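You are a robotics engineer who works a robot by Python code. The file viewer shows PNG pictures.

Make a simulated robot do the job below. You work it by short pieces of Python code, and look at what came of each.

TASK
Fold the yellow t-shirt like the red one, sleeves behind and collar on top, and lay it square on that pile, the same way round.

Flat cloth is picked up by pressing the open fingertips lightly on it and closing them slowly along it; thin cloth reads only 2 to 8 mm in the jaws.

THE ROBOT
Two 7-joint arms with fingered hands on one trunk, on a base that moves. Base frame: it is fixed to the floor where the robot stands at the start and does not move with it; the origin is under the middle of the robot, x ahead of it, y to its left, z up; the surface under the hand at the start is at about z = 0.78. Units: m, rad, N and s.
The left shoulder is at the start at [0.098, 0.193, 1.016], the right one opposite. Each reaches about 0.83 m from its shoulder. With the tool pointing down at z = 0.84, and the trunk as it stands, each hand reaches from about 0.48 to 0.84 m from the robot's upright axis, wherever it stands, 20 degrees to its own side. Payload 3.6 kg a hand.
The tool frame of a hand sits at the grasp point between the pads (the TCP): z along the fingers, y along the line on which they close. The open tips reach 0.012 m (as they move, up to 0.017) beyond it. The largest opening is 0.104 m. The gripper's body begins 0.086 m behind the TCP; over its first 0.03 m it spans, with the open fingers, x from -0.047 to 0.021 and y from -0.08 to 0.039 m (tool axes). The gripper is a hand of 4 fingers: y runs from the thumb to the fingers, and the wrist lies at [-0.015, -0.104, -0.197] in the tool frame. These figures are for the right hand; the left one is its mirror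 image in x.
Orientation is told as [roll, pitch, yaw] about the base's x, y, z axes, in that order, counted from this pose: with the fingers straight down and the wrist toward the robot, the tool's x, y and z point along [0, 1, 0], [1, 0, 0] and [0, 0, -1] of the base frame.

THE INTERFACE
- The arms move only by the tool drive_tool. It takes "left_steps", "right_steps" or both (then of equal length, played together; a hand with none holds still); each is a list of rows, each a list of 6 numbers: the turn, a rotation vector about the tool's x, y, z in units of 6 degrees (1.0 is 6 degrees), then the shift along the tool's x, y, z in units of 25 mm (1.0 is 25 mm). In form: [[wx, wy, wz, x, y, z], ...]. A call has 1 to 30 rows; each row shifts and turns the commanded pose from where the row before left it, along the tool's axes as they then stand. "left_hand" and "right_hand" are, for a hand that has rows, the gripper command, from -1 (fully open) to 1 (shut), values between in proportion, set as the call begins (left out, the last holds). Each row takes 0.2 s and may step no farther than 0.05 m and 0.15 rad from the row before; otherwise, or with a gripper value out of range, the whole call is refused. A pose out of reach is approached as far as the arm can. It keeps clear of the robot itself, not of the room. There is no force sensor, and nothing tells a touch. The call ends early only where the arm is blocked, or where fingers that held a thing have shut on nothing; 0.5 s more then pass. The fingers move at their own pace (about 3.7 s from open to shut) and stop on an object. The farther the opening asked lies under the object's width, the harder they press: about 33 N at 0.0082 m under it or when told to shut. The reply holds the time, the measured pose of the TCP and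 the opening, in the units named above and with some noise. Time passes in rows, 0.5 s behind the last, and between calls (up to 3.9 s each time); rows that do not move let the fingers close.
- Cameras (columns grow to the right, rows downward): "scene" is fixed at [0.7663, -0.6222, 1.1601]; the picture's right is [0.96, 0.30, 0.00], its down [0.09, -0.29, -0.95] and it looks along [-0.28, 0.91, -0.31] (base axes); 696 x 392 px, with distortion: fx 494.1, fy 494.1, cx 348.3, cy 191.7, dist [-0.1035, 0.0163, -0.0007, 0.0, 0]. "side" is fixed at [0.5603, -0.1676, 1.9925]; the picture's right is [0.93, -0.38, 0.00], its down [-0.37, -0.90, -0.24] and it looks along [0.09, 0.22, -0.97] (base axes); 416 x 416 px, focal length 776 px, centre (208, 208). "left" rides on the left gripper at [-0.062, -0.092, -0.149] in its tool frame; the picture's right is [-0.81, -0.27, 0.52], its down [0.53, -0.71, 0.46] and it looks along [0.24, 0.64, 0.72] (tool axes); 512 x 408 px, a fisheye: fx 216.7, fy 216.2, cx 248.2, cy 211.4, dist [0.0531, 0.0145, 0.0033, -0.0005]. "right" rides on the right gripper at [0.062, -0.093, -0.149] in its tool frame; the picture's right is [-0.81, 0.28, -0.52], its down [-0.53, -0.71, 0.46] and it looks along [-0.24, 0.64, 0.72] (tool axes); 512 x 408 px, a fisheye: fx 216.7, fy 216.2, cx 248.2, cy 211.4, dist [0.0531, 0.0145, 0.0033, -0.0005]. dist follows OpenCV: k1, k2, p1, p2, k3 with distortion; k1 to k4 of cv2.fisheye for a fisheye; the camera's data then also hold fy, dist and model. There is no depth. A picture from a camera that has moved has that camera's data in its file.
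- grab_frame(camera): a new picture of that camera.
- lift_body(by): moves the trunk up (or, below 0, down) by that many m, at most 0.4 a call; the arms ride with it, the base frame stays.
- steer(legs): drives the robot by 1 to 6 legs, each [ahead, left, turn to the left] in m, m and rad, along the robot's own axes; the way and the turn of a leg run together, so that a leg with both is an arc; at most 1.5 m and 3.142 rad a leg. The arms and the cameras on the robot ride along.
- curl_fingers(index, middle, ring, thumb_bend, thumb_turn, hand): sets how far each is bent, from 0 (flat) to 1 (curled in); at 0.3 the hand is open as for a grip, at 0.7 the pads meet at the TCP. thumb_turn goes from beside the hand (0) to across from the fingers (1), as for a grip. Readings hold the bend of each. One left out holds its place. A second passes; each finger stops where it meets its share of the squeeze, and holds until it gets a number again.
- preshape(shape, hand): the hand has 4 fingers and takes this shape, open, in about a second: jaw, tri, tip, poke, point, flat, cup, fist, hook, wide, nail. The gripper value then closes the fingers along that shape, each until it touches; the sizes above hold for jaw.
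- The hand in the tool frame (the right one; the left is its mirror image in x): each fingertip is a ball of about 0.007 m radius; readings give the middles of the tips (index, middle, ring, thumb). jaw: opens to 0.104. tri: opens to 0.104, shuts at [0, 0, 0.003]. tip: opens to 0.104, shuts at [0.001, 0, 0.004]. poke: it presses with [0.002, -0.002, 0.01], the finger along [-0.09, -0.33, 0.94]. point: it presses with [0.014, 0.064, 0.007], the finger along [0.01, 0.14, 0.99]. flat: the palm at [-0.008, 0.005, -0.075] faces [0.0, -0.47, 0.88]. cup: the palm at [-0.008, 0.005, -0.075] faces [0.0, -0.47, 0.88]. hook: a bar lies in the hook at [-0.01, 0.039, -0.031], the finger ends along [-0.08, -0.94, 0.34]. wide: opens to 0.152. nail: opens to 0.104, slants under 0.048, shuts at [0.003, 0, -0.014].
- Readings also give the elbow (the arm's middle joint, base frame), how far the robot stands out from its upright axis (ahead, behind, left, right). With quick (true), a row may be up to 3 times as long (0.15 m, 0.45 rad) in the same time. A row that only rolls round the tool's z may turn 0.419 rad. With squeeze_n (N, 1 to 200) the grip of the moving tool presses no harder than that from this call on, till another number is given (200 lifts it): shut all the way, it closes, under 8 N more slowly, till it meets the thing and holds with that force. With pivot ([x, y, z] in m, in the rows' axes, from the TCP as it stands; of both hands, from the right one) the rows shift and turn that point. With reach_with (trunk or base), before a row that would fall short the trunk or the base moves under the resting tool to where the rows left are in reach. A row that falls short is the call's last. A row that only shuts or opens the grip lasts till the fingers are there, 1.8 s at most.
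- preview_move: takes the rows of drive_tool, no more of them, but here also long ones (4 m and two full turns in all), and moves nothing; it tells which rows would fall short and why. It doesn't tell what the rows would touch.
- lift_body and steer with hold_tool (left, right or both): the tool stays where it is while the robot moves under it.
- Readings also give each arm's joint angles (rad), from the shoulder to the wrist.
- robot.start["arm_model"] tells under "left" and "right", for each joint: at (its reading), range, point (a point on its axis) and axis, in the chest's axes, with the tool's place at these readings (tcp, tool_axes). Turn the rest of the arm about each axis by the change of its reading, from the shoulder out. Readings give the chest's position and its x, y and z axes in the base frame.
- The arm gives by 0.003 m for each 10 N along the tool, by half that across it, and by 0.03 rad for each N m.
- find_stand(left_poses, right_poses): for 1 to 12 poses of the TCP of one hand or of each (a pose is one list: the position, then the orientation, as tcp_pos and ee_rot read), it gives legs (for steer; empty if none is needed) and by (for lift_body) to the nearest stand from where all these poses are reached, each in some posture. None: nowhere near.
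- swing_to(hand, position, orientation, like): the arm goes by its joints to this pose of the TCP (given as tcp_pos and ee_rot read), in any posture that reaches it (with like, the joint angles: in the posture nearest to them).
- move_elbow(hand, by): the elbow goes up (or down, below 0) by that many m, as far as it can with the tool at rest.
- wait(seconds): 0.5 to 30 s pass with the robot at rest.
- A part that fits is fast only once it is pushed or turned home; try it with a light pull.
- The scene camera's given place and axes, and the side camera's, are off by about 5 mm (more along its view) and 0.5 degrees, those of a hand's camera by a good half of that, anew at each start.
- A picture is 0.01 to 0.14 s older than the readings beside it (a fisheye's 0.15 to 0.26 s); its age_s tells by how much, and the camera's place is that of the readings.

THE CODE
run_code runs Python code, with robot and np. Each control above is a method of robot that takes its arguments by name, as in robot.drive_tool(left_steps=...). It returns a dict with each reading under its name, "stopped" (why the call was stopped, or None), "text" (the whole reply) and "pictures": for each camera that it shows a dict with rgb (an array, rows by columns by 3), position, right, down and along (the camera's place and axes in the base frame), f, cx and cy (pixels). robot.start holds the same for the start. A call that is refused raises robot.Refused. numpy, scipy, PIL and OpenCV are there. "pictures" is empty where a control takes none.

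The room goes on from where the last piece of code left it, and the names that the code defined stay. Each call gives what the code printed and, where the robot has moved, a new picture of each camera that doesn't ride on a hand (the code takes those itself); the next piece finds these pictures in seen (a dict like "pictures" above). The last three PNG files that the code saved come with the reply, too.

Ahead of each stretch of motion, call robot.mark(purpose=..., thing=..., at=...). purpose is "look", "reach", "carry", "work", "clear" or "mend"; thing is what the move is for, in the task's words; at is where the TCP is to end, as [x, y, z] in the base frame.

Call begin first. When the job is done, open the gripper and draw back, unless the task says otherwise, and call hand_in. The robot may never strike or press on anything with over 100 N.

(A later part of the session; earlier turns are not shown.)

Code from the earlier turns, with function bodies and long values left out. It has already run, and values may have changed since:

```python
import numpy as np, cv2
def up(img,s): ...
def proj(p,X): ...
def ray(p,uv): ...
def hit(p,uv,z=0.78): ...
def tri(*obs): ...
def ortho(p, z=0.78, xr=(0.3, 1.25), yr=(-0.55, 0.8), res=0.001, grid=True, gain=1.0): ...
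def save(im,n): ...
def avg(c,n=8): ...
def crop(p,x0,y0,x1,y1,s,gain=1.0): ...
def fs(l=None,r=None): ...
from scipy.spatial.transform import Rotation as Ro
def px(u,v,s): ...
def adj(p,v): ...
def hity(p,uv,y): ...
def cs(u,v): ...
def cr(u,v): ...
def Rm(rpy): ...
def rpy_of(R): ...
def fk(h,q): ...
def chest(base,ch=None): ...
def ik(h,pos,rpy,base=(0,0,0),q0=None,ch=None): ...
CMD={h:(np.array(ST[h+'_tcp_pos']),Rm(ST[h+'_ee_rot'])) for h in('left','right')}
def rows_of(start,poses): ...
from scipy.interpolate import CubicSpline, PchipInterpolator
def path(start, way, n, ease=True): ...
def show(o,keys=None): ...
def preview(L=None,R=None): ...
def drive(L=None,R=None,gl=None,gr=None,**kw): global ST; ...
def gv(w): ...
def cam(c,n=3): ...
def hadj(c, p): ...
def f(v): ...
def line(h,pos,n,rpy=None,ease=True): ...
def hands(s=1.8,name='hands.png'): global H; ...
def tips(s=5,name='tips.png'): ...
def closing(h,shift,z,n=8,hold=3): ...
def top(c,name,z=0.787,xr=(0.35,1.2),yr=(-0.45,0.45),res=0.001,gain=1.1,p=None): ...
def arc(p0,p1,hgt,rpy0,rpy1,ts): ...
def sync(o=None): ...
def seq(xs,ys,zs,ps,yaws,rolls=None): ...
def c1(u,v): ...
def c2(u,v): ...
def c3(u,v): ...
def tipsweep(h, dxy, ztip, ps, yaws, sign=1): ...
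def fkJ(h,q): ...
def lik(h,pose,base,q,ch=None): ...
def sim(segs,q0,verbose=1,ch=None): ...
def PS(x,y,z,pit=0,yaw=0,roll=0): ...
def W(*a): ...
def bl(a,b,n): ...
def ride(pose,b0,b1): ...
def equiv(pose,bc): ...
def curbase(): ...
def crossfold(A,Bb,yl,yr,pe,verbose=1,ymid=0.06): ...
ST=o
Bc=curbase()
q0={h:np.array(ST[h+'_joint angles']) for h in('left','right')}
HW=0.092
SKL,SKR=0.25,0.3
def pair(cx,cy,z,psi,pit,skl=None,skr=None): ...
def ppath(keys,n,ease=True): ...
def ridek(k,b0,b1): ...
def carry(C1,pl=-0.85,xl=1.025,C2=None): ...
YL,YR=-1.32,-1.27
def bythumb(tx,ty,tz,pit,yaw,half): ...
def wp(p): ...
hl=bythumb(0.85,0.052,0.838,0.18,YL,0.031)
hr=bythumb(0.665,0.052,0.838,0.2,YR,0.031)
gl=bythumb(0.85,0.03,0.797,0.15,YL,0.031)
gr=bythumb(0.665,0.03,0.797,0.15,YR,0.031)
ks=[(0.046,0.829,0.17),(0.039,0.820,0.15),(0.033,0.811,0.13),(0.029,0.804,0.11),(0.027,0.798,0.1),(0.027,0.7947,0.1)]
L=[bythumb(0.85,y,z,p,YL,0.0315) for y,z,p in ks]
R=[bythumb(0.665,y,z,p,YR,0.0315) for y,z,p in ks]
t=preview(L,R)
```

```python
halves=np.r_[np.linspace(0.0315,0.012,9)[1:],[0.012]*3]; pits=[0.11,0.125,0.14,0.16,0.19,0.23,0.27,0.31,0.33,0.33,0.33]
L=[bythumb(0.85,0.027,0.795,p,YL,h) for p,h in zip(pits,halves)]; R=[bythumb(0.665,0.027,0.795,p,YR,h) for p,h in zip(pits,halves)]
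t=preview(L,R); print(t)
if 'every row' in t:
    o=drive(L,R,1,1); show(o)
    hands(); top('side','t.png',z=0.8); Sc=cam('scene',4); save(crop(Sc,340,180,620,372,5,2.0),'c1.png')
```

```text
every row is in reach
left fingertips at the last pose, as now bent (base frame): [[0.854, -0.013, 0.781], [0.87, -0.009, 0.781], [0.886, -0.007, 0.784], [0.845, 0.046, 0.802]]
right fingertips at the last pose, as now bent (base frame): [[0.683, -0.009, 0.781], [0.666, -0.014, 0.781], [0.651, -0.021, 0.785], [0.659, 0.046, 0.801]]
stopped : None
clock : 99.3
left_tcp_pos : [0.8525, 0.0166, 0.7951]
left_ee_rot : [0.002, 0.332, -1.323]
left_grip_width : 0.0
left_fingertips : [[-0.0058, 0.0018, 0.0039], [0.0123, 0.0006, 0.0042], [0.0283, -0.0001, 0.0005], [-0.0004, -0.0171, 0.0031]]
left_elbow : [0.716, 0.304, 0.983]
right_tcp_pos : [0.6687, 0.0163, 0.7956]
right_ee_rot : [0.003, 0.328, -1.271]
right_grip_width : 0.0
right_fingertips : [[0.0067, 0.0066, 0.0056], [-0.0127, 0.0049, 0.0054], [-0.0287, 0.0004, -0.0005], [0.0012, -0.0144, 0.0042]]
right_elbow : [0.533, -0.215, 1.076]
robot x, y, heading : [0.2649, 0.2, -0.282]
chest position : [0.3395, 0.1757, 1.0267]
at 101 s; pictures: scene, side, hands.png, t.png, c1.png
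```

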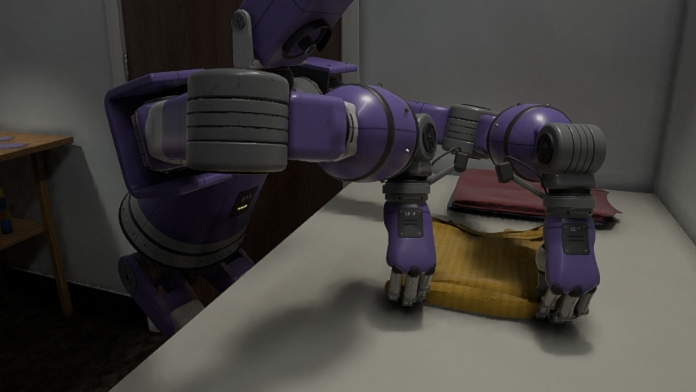

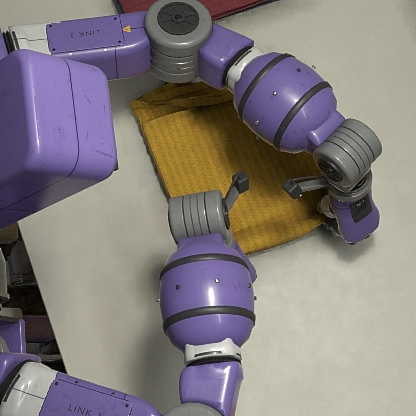

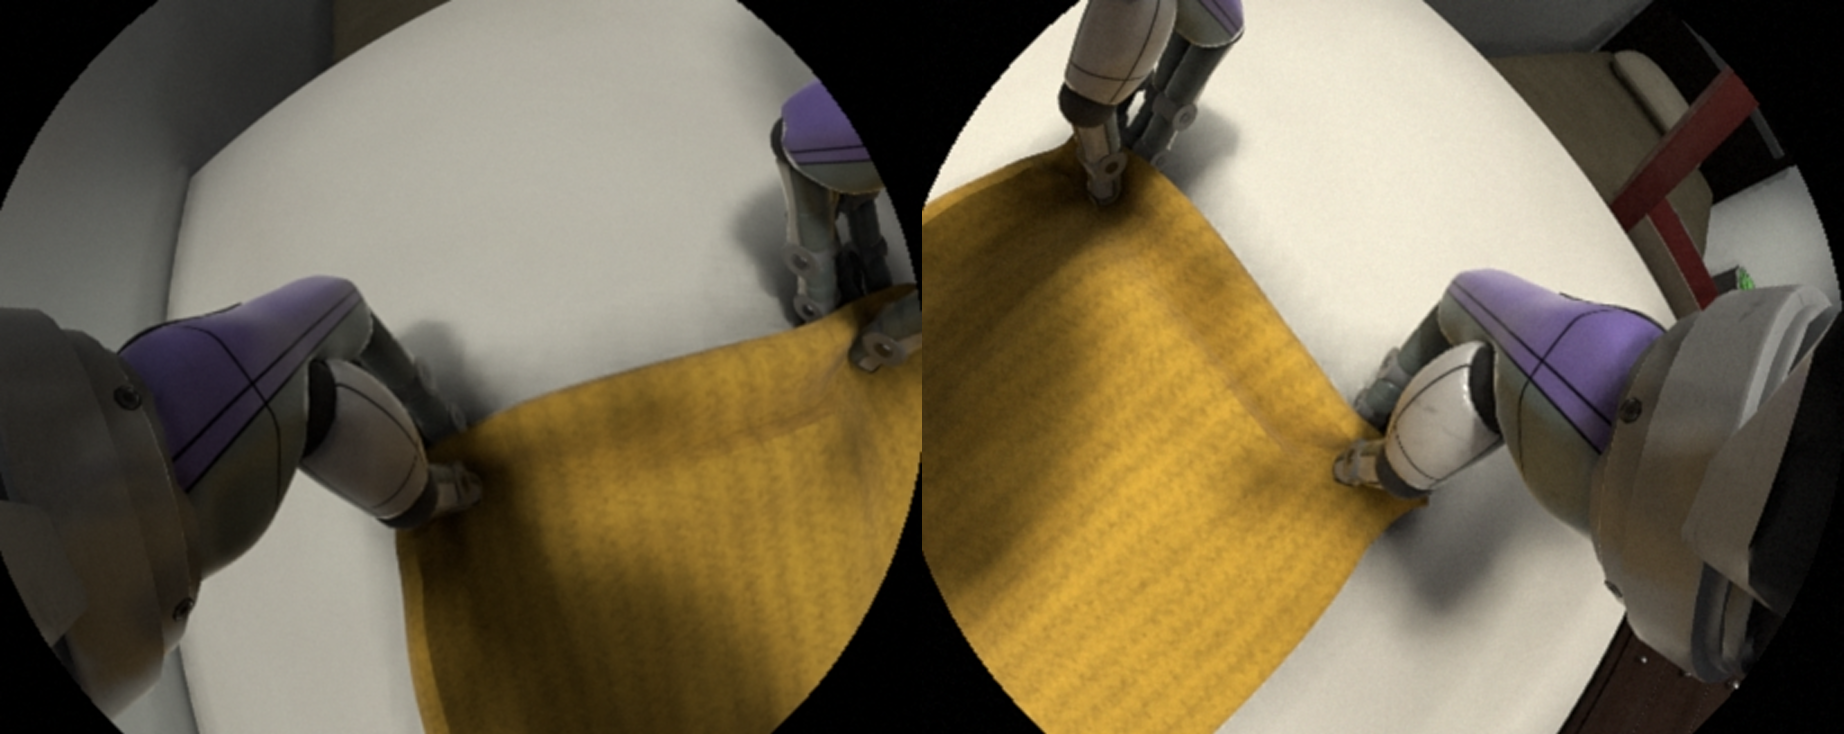

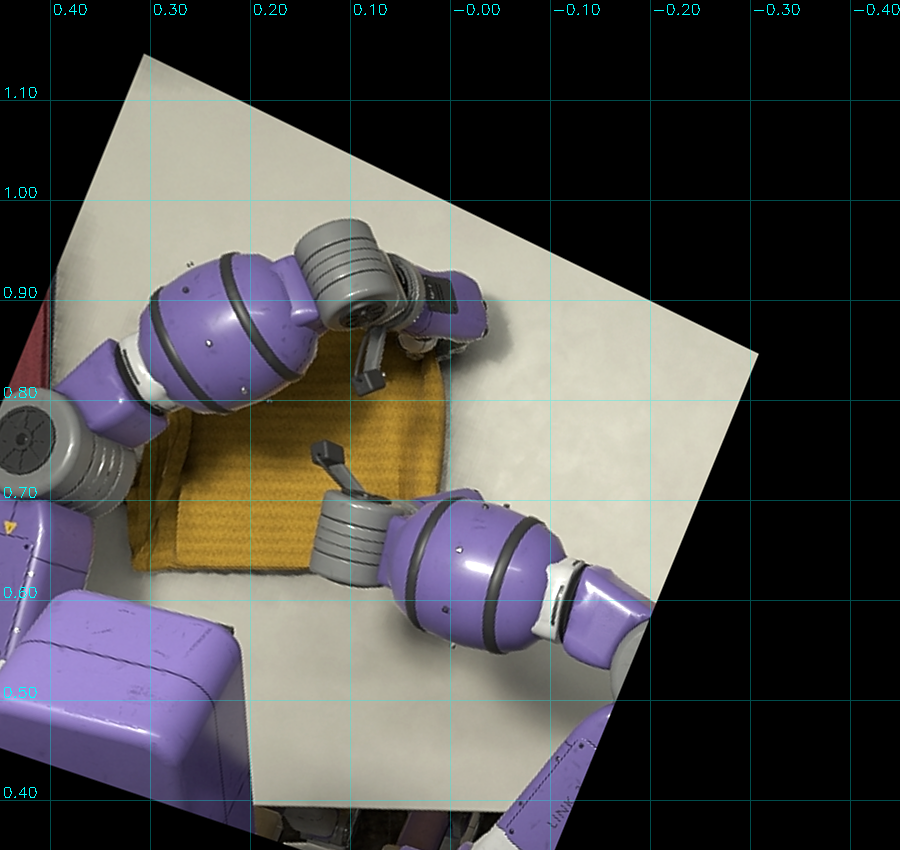

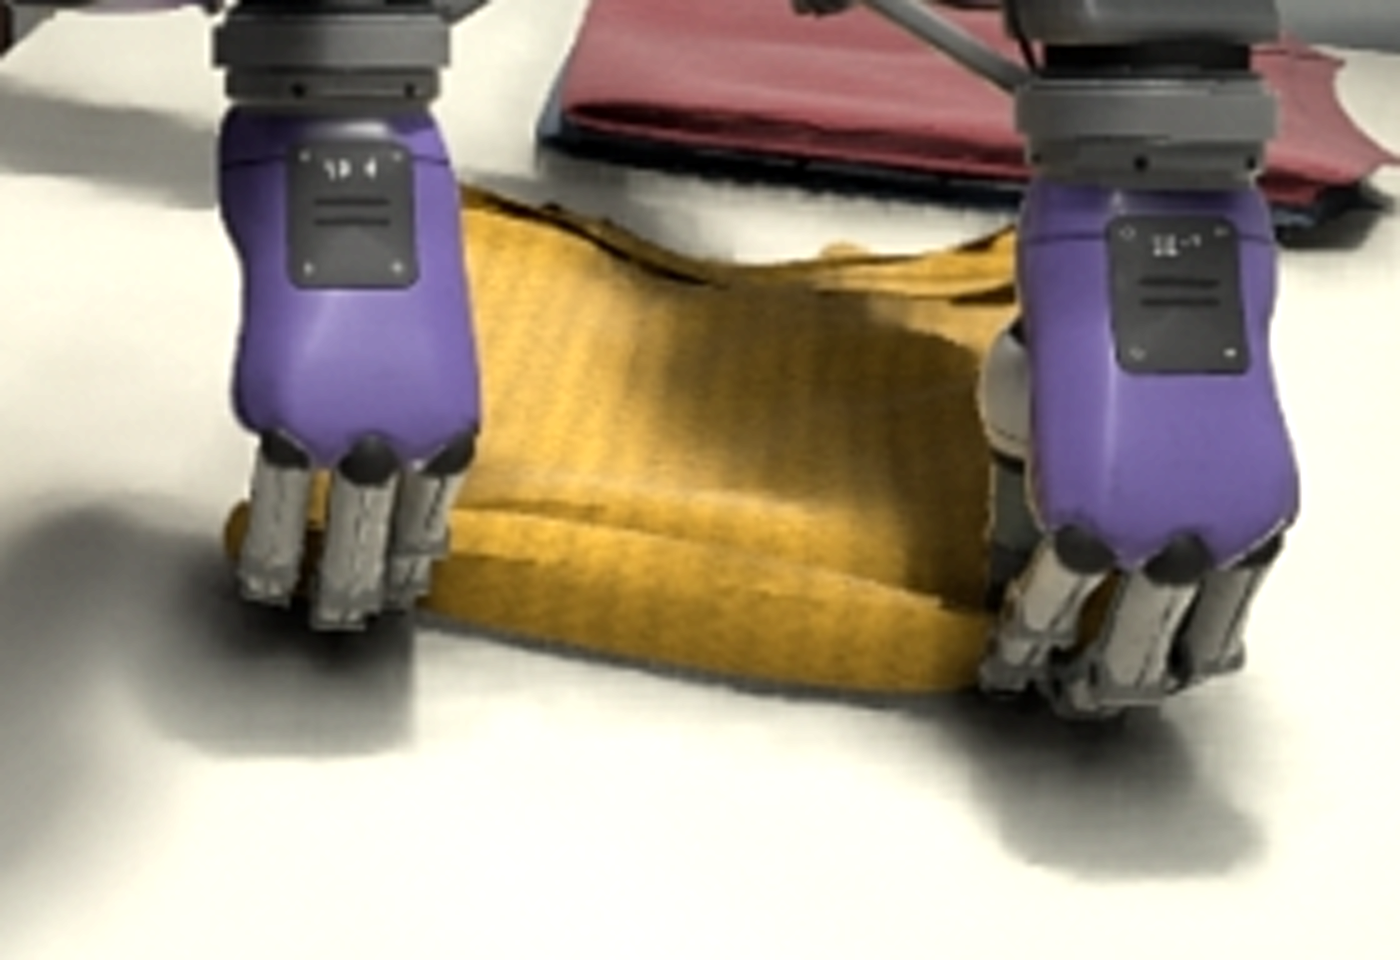

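```python
Bc=curbase(); q0={h:np.array(ST[h+'_joint angles']) for h in('left','right')}
cL,cR=CMD['left'][0],CMD['right'][0]; HW=np.linalg.norm(cL-cR)/2; print(HW)
g=(*((cL+cR)/2),-1.57,0.33)
C1=np.array([0.275,0.13,0.28]); k3=(0.89,0.44,1.2,0,-0.7); k2=ridek(k3,C1,Bc); print(np.round(k2,3))
LL,RR=ppath([g,(0.772,0.04,0.92,-1.54,0.27),(0.805,0.085,1.04,-1.38,0.08),(0.87,0.115,1.145,-1.0,-0.28),k2],30)
sim([('lift',LL,RR,Bc)],q0)
t=preview(LL,RR); print(t)
if 'every row' in t:
    robot.mark(purpose='carry',thing='folded yellow t-shirt onto the pile',at=[0.705,0.627,0.845])
    o=drive(LL[:9],RR[:9]); show(o)
    hands(); Sc=cam('scene',4); save(crop(Sc,300,130,620,372,4,2.0),'c1.png')
```

```text
0.09220125960690238
[ 0.947  0.132  1.2   -0.564 -0.7  ]
lift {'eL': 0.0, 'eR': 0.01, 'gap': 0.018, 'ymax': 0.537, 'zmin': 0.927} EL [0.69 0.48 1.1 ] ER [ 0.53 -0.13  1.2 ] 
    qL [ 2.5   0.75 -1.09  1.48  0.88 -1.19  0.67] qR [ 2.86  0.24 -1.55  1.45 -2.24  1.34 -1.87]
right hand would fall short: row 15, 16, 17, 18, 19 (row 15: the arm would meet the robot's body; short by 0.019 m and 0.052 rad; another posture of the arm reaches the last pose; with reach_with the robot looks for a place from which the rows are in reach)
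left fingertips at the last pose, as now bent (base frame): [[0.997, 0.203, 1.198], [1.003, 0.219, 1.197], [1.005, 0.237, 1.2], [0.986, 0.213, 1.188]]
right fingertips at the last pose, as now bent (base frame): [[0.906, 0.059, 1.201], [0.901, 0.043, 1.199], [0.89, 0.028, 1.201], [0.89, 0.059, 1.188]]
at 101 s; pictures: scene, side
```

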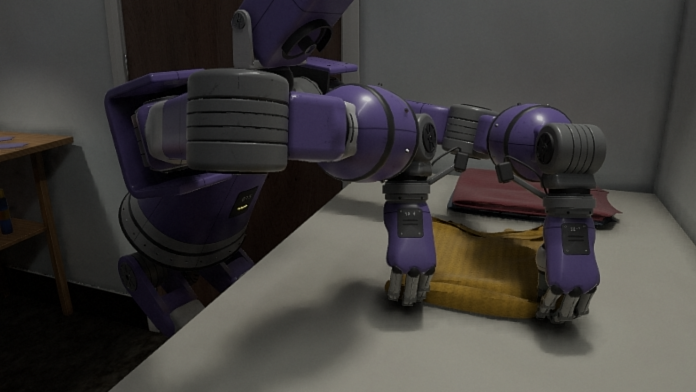

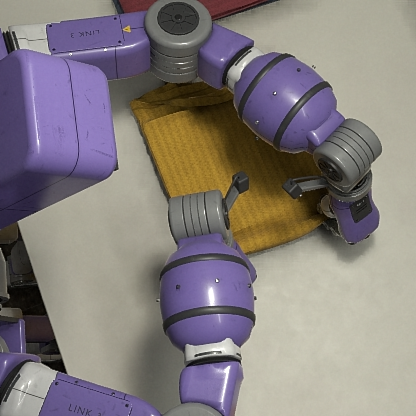

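```python
cands=[[g,(0.778,0.03,0.92,-1.52,0.27),(0.825,0.055,1.04,-1.3,0.05),(0.885,0.09,1.145,-0.95,-0.32),k2],
       [g,(0.785,0.025,0.92,-1.48,0.25),(0.84,0.045,1.04,-1.2,0.0),(0.9,0.08,1.145,-0.87,-0.38),k2]]
for ks in cands:
    LL,RR=ppath(ks,30); sim([('lift',LL,RR,Bc)],q0); t=preview(LL,RR); print(t)
    if 'every row' in t: break
if 'every row' in t:
    robot.mark(purpose='carry',thing='folded yellow t-shirt onto the pile',at=[0.705,0.627,0.845])
    o=drive(LL[:9],RR[:9]); show(o)
    hands(); Sc=cam('scene',4); save(crop(Sc,300,130,620,372,4,2.0),'c1.png')
```

```text
lift {'eL': 0.0, 'eR': 0.0, 'gap': 0.018, 'ymax': 0.538, 'zmin': 0.927} EL [0.69 0.48 1.1 ] ER [ 0.52 -0.13  1.21] 
    qL [ 2.51  0.75 -1.11  1.48  0.89 -1.18  0.67] qR [ 2.88  0.24 -1.58  1.45 -2.22  1.32 -1.86]
every row is in reach
left fingertips at the last pose, as now bent (base frame): [[0.997, 0.204, 1.197], [1.003, 0.219, 1.197], [1.005, 0.237, 1.199], [0.986, 0.213, 1.187]]
right fingertips at the last pose, as now bent (base frame): [[0.906, 0.059, 1.201], [0.902, 0.042, 1.2], [0.89, 0.028, 1.202], [0.89, 0.059, 1.189]]
stopped : None
clock : 103.3
left_tcp_pos : [0.8724, 0.0387, 0.9325]
left_ee_rot : [0.0, 0.258, -1.262]
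left_grip_width : 0.0
left_fingertips : [[-0.0061, 0.0011, 0.0038], [0.0112, 0.0008, 0.0056], [0.0283, -0.0001, 0.0005], [-0.0002, -0.0159, 0.0027]]
left_elbow : [0.718, 0.316, 1.051]
right_tcp_pos : [0.6885, 0.028, 0.9328]
right_ee_rot : [0.002, 0.258, -1.208]
right_grip_width : 0.0
right_fingertips : [[0.0067, 0.0066, 0.0056], [-0.011, 0.0049, 0.0061], [-0.0287, 0.0004, -0.0005], [0.0016, -0.0136, 0.0046]]
right_elbow : [0.523, -0.187, 1.152]
robot x, y, heading : [0.2649, 0.2, -0.282]
chest position : [0.3397, 0.1756, 1.0276]
at 104 s; pictures: scene, side, hands.png, c1.png
```

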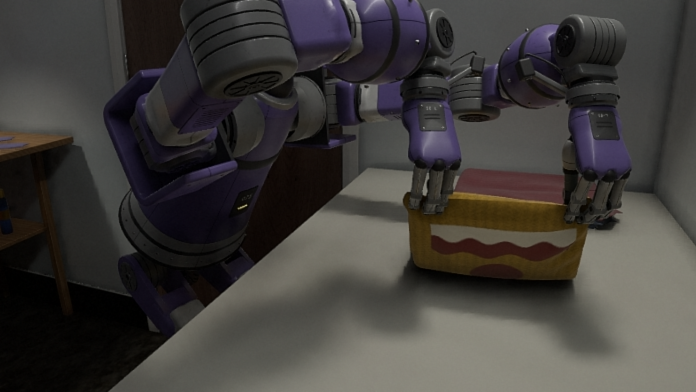

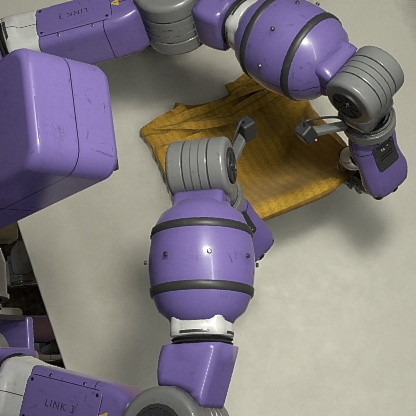

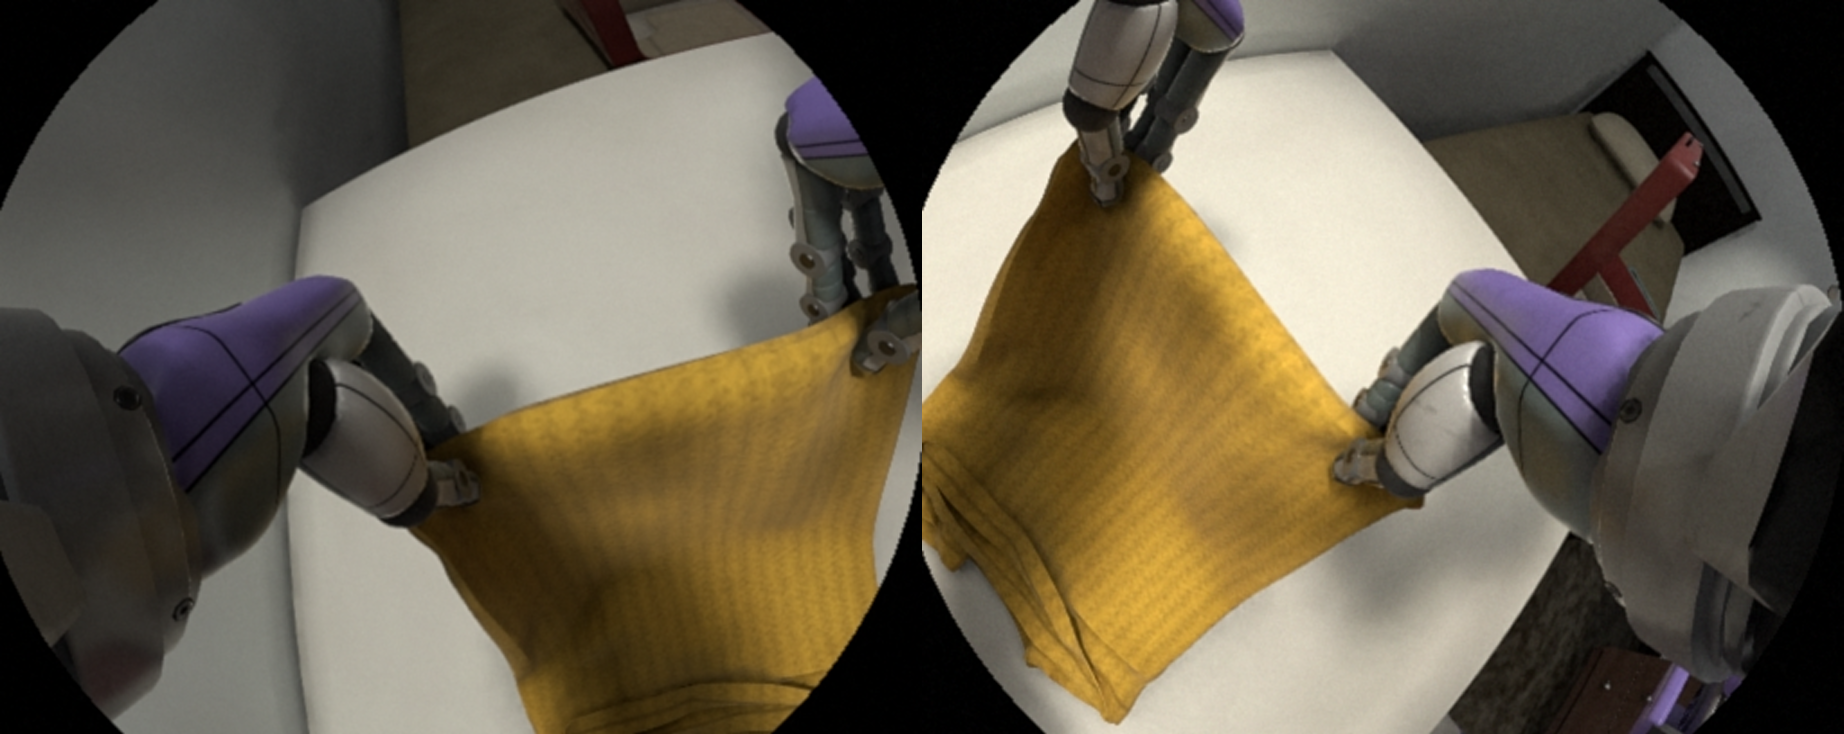

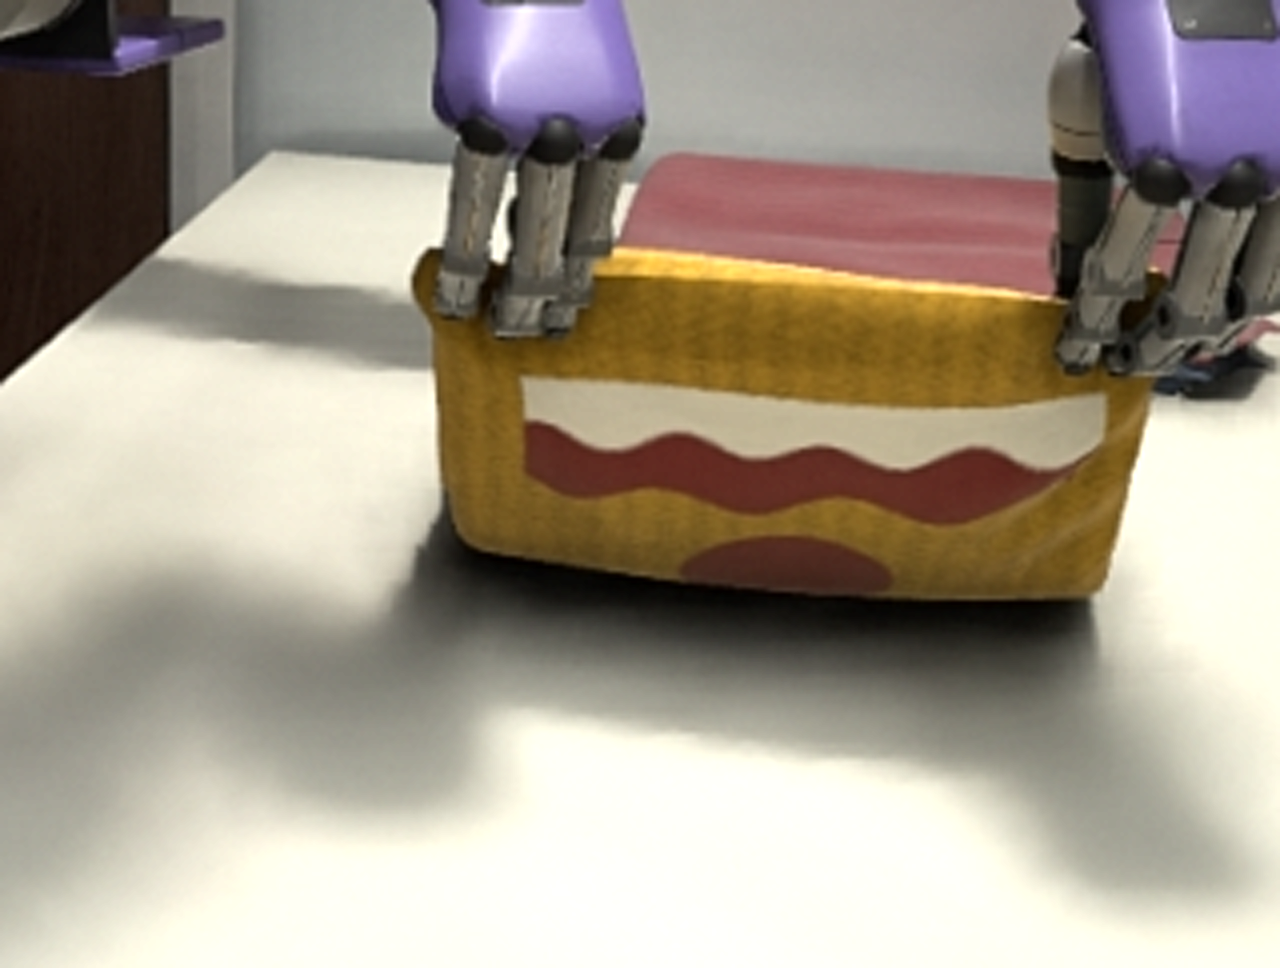

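```python
from scipy.spatial.transform import Slerp
def resample(start,poses,n):
    Ps=np.array([start[0]]+[p for p,_ in poses]); Rs=Ro.from_matrix([start[1]]+[r for _,r in poses]); u=np.arange(len(Ps))
    t=np.arange(1,n+1)/n; t=(0.55*t+0.45*(0.5-0.5*np.cos(np.pi*t)))*u[-1]; t=np.minimum(t,u[-1])
    return list(zip(CubicSpline(u,Ps)(t),Slerp(u,Rs)(t).as_matrix()))
L=resample(CMD['left'],LL[9:],28); R=resample(CMD['right'],RR[9:],28)
t=preview(L,R); print(t)
if 'every row' in t:
    o=drive(L,R); show(o); print(o['left_joint angles'],o['right_joint angles'])
    hands(); Sc=cam('scene',4); save(crop(Sc,400,50,696,330,4,2.0),'c1.png')
```

```text
every row is in reach
left fingertips at the last pose, as now bent (base frame): [[0.997, 0.203, 1.198], [1.003, 0.219, 1.197], [1.005, 0.236, 1.2], [0.986, 0.213, 1.188]]
right fingertips at the last pose, as now bent (base frame): [[0.906, 0.059, 1.201], [0.902, 0.043, 1.199], [0.891, 0.028, 1.201], [0.89, 0.059, 1.189]]
stopped : None
clock : 109.7
left_tcp_pos : [0.9965, 0.21, 1.1997]
left_ee_rot : [-0.002, -0.696, -0.311]
left_grip_width : 0.0
left_fingertips : [[-0.0061, 0.0011, 0.0038], [0.011, 0.0015, 0.0056], [0.0277, 0.0015, 0.0015], [0.0024, -0.0161, 0.0035]]
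left_elbow : [0.684, 0.478, 1.102]
right_tcp_pos : [0.8977, 0.0558, 1.2008]
right_ee_rot : [0.003, -0.7, -0.269]
right_grip_width : 0.0
right_fingertips : [[0.0063, 0.0093, 0.0056], [-0.011, 0.0049, 0.0061], [-0.0286, 0.0002, -0.0006], [0.0062, -0.0102, 0.003]]
right_elbow : [0.545, -0.128, 1.176]
robot x, y, heading : [0.2649, 0.1999, -0.282]
chest position : [0.3397, 0.1756, 1.0279]
[2.525, 0.754, -1.124, 1.48, 0.899, -1.178, 0.675] [2.744, 0.223, -1.381, 1.449, -2.353, 1.436, -1.95]
at 111 s; pictures: scene, side, hands.png, c1.png
```

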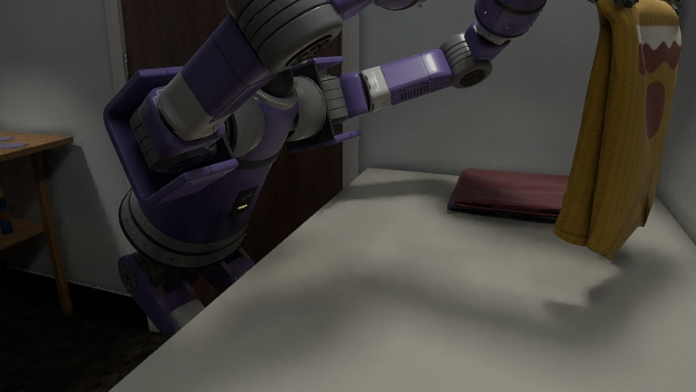

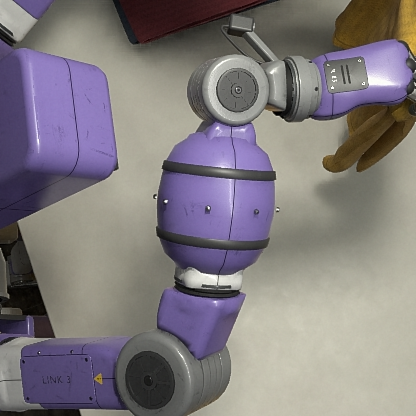

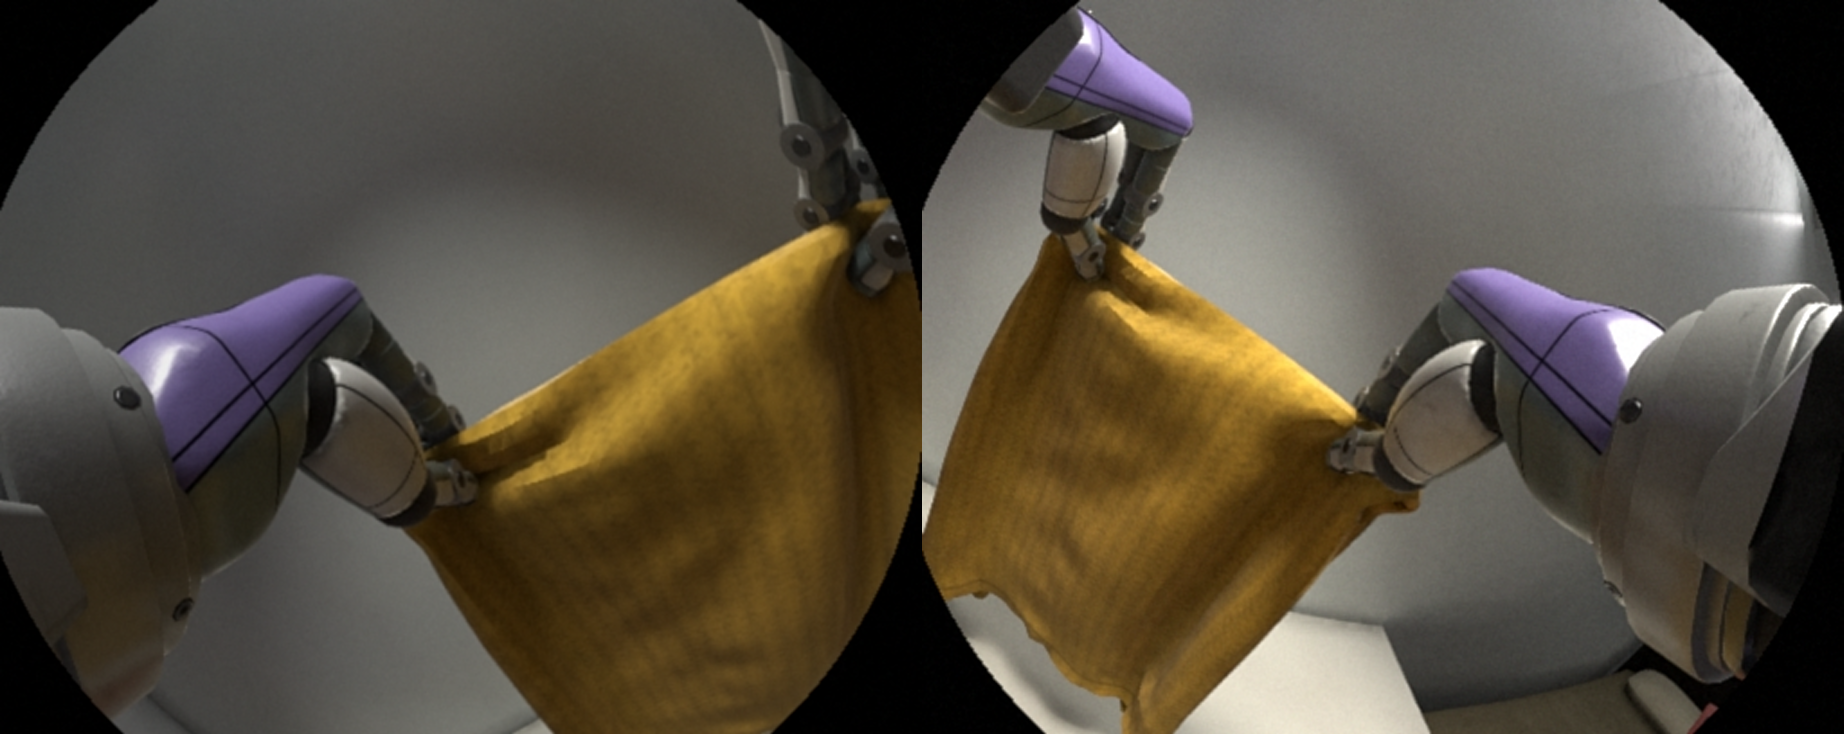

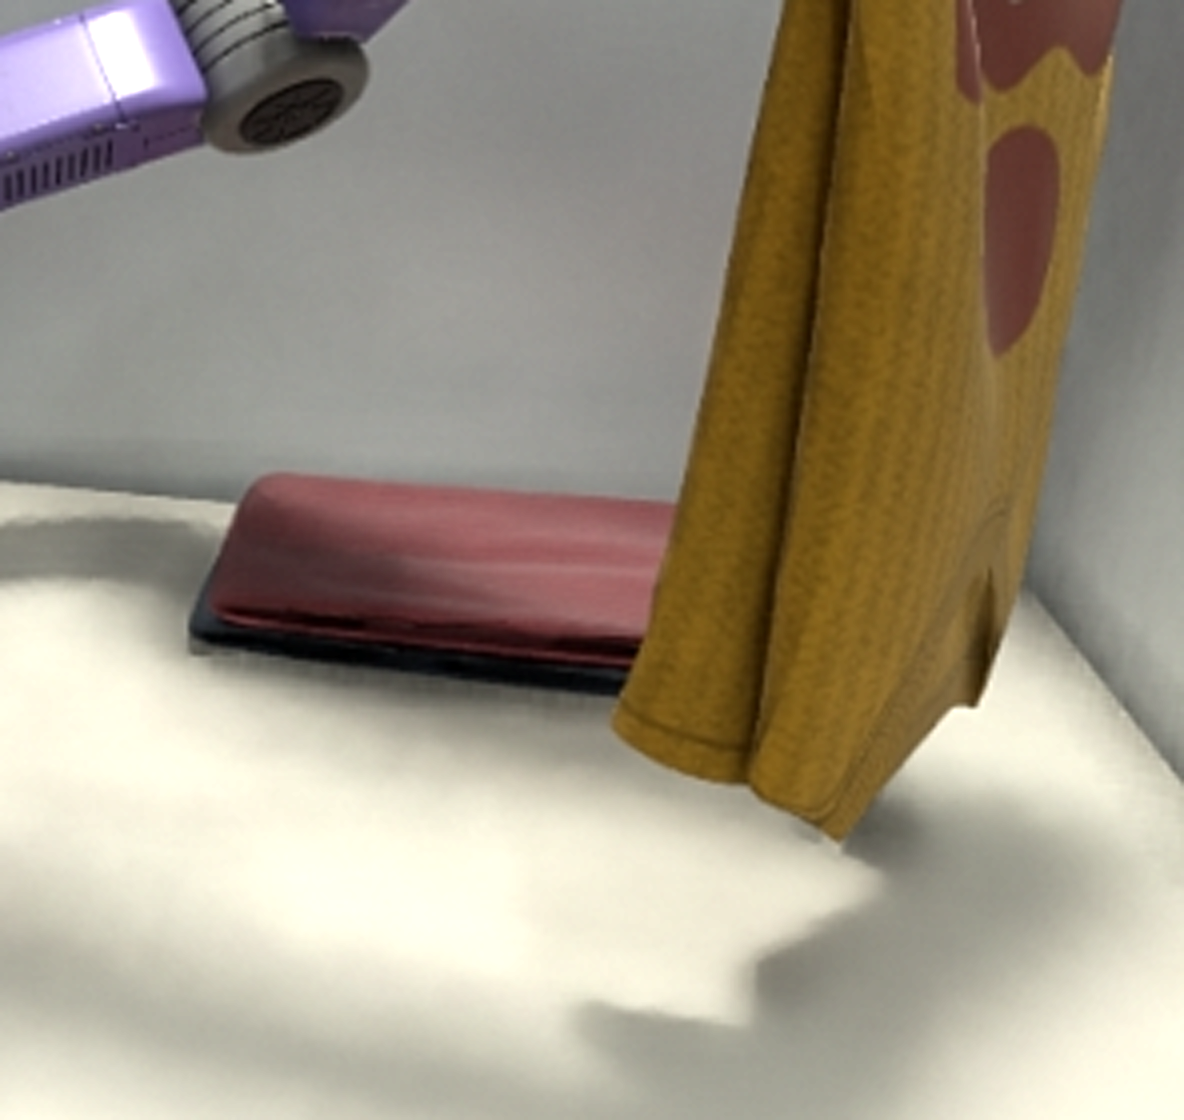

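```python
Sd=cam('side',5); Sc=cam('scene',5); H={c:cam(c,4) for c in('left','right')}
save(crop(Sd,296,0,416,190,6,1.5),'c3.png')
save(np.hstack([crop(H['right'],0,100,300,408,3,1.5),crop(H['left'],212,100,512,408,3,1.8)]),'c2.png')
for n,uv in [('tipR',(609.5,260.7)),('tipL',(643.7,227)),('hemR',(553.3,230)),('shR',(588,247))]:
    d=ray(Sc,np.array(uv)); 
    for z in (0.85,0.86,0.87,0.88):
        X=hit(Sc,np.array(uv),z); print(n,z,np.round(X,3),'side px',np.round(proj(Sd,X),0),'right px',np.round(proj(H['right'],X),0))
```

```text
tipR 0.85 [0.943 0.101 0.85 ] side px [364. 139.] right px [ 96. 379.]
tipR 0.86 [0.937 0.078 0.86 ] side px [368. 152.] right px [110. 383.]
tipR 0.87 [0.932 0.055 0.87 ] side px [373. 165.] right px [125. 386.]
tipR 0.88 [0.926 0.032 0.88 ] side px [377. 178.] right px [140. 389.]
tipL 0.85 [1.028 0.264 0.85 ] side px [369.  31.] right px [ 20. 310.]
tipL 0.86 [1.02  0.235 0.86 ] side px [373.  46.] right px [ 33. 316.]
tipL 0.87 [1.011 0.207 0.87 ] side px [378.  60.] right px [ 47. 323.]
tipL 0.88 [1.003 0.179 0.88 ] side px [382.  75.] right px [ 62. 329.]
hemR 0.85 [0.871 0.204 0.85 ] side px [295.  98.] right px [ 19. 407.]
hemR 0.86 [0.868 0.177 0.86 ] side px [301. 112.] right px [ 38. 412.]
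hemR 0.87 [0.864 0.151 0.87 ] side px [307. 125.] right px [ 57. 416.]
hemR 0.88 [0.861 0.124 0.88 ] side px [313. 139.] right px [ 77. 420.]
shR 0.85 [0.919 0.145 0.85 ] side px [338. 120.] right px [ 67. 387.]
shR 0.86 [0.914 0.121 0.86 ] side px [343. 133.] right px [ 83. 391.]
shR 0.87 [0.909 0.096 0.87 ] side px [348. 146.] right px [ 99. 395.]
shR 0.88 [0.904 0.071 0.88 ] side px [353. 160.] right px [116. 398.]
at 111 s; pictures: c3.png, c2.png
```

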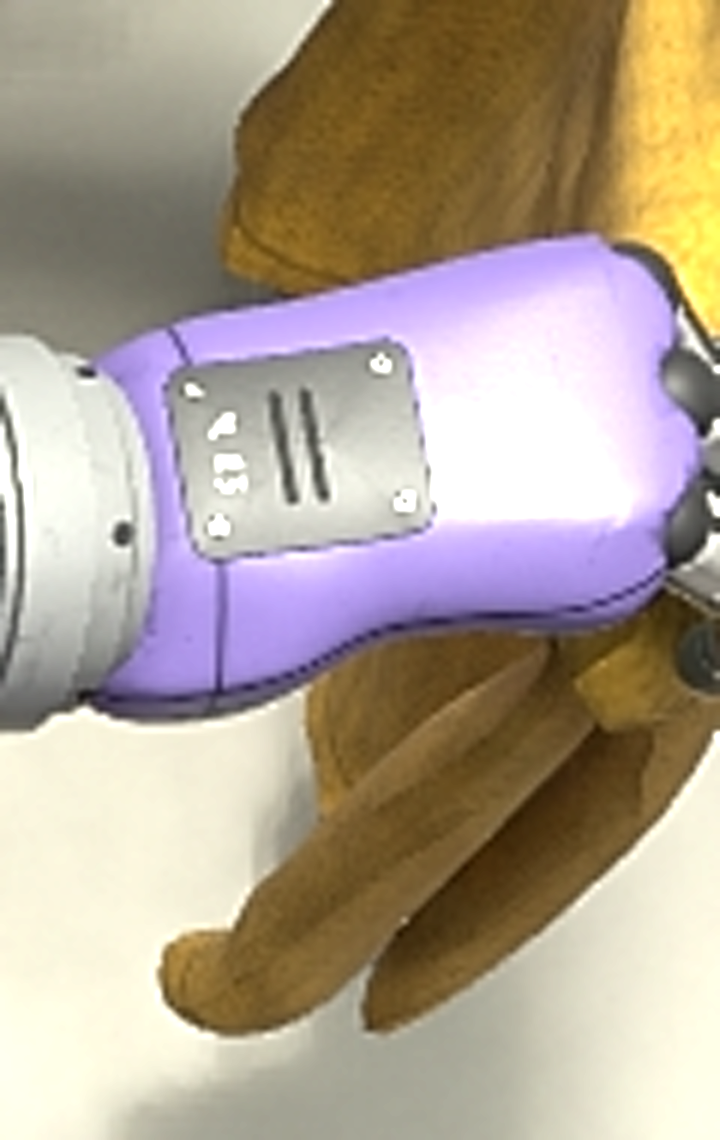

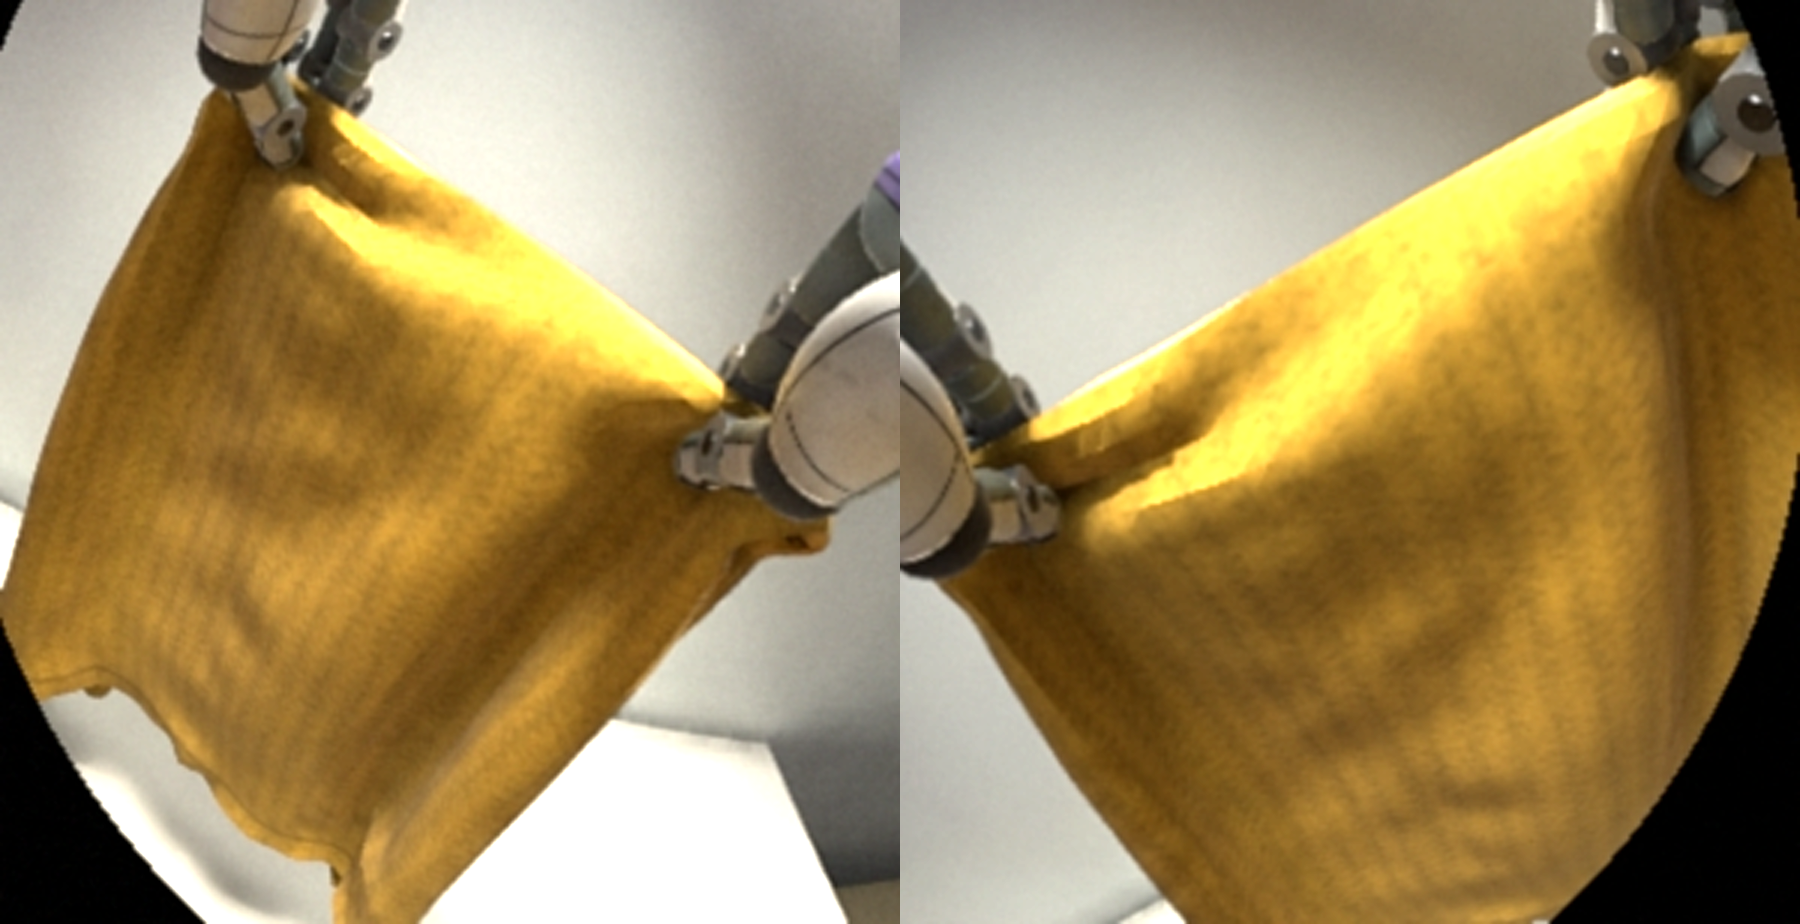

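```python
save(crop(Sc,100,120,380,350,5,2.6),'c1.png')
for uv in [(272,160),(262,185),(252,210),(246,232),(240,248),(253,262)]:
    print(uv,[np.round(hity(Sc,np.array(uv,float),y),3) for y in (0.12,0.2)])
Bc=curbase(); q0={h:np.array(ST[h+'_joint angles']) for h in('left','right')}
def laysim(C1,C2,xl=1.055,pl=-0.95,sw=(0.90,0.524,1.085,-0.01,-0.9)):
    k3=ridek(k2,Bc,C1); print('k3',np.round(k3,3))
    l=[ride(CMD['left'],Bc,b) for b in bl(Bc,C1,4)]; r=[ride(CMD['right'],Bc,b) for b in bl(Bc,C1,4)]
    segs=[('ride',l,r,bl(Bc,C1,4))]
    k4=(xl,0.517,1.17,0,pl)
    segs.append(('out',*ppath([k3,k4],8),C1))
    segs.append(('lay1',*ppath([k4,(xl-0.012,0.517,1.13,0,pl),sw],10),C1))
    l,r=pair(*sw); segs.append(('steer',[l]*6,[r]*6,bl(C1,C2,6)))
    segs.append(('lay2',*ppath([sw,(0.79,0.529,0.99,-0.015,-0.8),(0.725,0.532,0.90,-0.02,-0.72),(0.70,0.533,0.845,-0.02,-0.7)],10),C2))
    segs.append(('back',*ppath([(0.70,0.533,0.845,-0.02,-0.7),(0.64,0.533,0.86,-0.02,-0.5)],5),C2))
    return sim(segs,q0)
for C1,C2 in [((0.29,0.12,0.28),(0.25,0.02,0.45)),((0.29,0.125,0.28),(0.23,0.03,0.42))]:
    print('=====',C1,C2); laysim(np.array(C1),np.array(C2))
```

```text
(272, 160) [array([0.402, 0.12 , 0.953]), array([0.362, 0.2  , 0.931])]
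(262, 185) [array([0.38 , 0.12 , 0.907]), array([0.339, 0.2  , 0.88 ])]
(252, 210) [array([0.358, 0.12 , 0.858]), array([0.313, 0.2  , 0.826])]
(246, 232) [array([0.343, 0.12 , 0.814]), array([0.297, 0.2  , 0.776])]
(240, 248) [array([0.328, 0.12 , 0.78 ]), array([0.28 , 0.2  , 0.739])]
(253, 262) [array([0.353, 0.12 , 0.755]), array([0.308, 0.2  , 0.711])]
===== (0.29, 0.12, 0.28) (0.25, 0.02, 0.45)
k3 [ 0.905  0.43   1.2    0.    -0.7  ]
ride {'eL': 0.0, 'eR': 0.0, 'gap': 0.036, 'ymax': 0.643, 'zmin': 0.995} EL [0.5  0.58 1.1 ] ER [ 0.7  -0.01  1.18] 
    qL [ 2.52  0.76 -1.12  1.49  0.9  -1.18  0.68] qR [ 2.74  0.23 -1.38  1.46 -2.35  1.43 -1.95]
out {'eL': 0.0, 'eR': 0.0, 'gap': 0.036, 'ymax': 0.644, 'zmin': 0.987} EL [0.58 0.51 1.09] ER [0.69 0.12 1.12] 
    qL [ 2.42  0.43 -1.15  0.63  0.92 -0.44  0.31] qR [ 2.56 -0.16 -1.52  0.59 -2.71  0.79 -1.93]
lay1 {'eL': 0.0, 'eR': 0.0, 'gap': 0.036, 'ymax': 0.691, 'zmin': 0.947} EL [0.43 0.63 1.01] ER [0.71 0.07 1.12] 
    qL [ 2.08  1.07 -1.03  1.68  0.6  -0.7   0.83] qR [ 2.55  0.02 -1.61  1.49 -2.78  1.45 -1.57]
steer {'eL': 0.0, 'eR': 0.0, 'gap': 0.036, 'ymax': 0.675, 'zmin': 0.949} EL [0.42 0.5  1.04] ER [0.66 0.07 1.1 ] 
    qL [ 2.28  0.65 -1.25  0.95  1.21 -0.35  0.17] qR [ 2.51 -0.08 -1.66  1.04 -2.79  1.28 -1.63]
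lay2 {'eL': 0.0, 'eR': 0.0, 'gap': 0.036, 'ymax': 0.663, 'zmin': 0.863} EL [0.21 0.54 0.96] ER [0.63 0.12 1.  ] 
    qL [ 1.57  1.29 -1.06  1.7   0.55 -0.2   0.86] qR [ 2.19 -0.29 -1.83  1.41 -2.83  1.8  -1.25]
back {'eL': 0.0, 'eR': 0.0, 'gap': 0.035, 'ymax': 0.665, 'zmin': 0.872} EL [0.17 0.54 1.  ] ER [0.62 0.13 1.01] 
    qL [ 1.91  1.47 -1.35  1.81  1.2  -0.38  0.35] qR [ 2.2  -0.35 -1.66  1.45 -2.66  1.89 -1.32]
===== (0.29, 0.125, 0.28) (0.23, 0.03, 0.42)
k3 [ 0.905  0.435  1.2    0.    -0.7  ]
ride {'eL': 0.0, 'eR': 0.0, 'gap': 0.036, 'ymax': 0.648, 'zmin': 0.995} EL [0.5  0.59 1.1 ] ER [ 0.7  -0.    1.18] 
    qL [ 2.52  0.76 -1.12  1.49  0.9  -1.18  0.68] qR [ 2.74  0.23 -1.38  1.46 -2.35  1.43 -1.95]
out {'eL': 0.0, 'eR': 0.0, 'gap': 0.036, 'ymax': 0.646, 'zmin': 0.987} EL [0.58 0.52 1.08] ER [0.69 0.11 1.12] 
    qL [ 2.41  0.43 -1.15  0.66  0.88 -0.45  0.36] qR [ 2.56 -0.13 -1.52  0.64 -2.71  0.81 -1.92]
lay1 {'eL': 0.0, 'eR': 0.0, 'gap': 0.036, 'ymax': 0.695, 'zmin': 0.947} EL [0.43 0.64 1.01] ER [0.72 0.07 1.12] 
    qL [ 2.08  1.06 -1.03  1.69  0.59 -0.71  0.85] qR [ 2.55  0.03 -1.61  1.51 -2.78  1.46 -1.57]
steer {'eL': 0.0, 'eR': 0.0, 'gap': 0.036, 'ymax': 0.678, 'zmin': 0.949} EL [0.42 0.5  1.04] ER [0.64 0.07 1.1 ] 
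    qL [ 2.28  0.64 -1.25  0.9   1.18 -0.34  0.19] qR [ 2.5  -0.11 -1.65  0.97 -2.8   1.21 -1.65]
lay2 {'eL': 0.0, 'eR': 0.0, 'gap': 0.036, 'ymax': 0.663, 'zmin': 0.863} EL [0.21 0.55 0.96] ER [0.62 0.11 1.  ] 
    qL [ 1.56  1.28 -1.04  1.7   0.47 -0.23  0.94] qR [ 2.2  -0.27 -1.84  1.41 -2.83  1.75 -1.25]
back {'eL': 0.0, 'eR': 0.0, 'gap': 0.035, 'ymax': 0.665, 'zmin': 0.871} EL [0.17 0.55 1.  ] ER [0.61 0.13 1.01] 
    qL [ 1.88  1.46 -1.31  1.82  1.11 -0.4   0.45] qR [ 2.22 -0.32 -1.68  1.46 -2.65  1.84 -1.32]
at 111 s; pictures: c1.png
```

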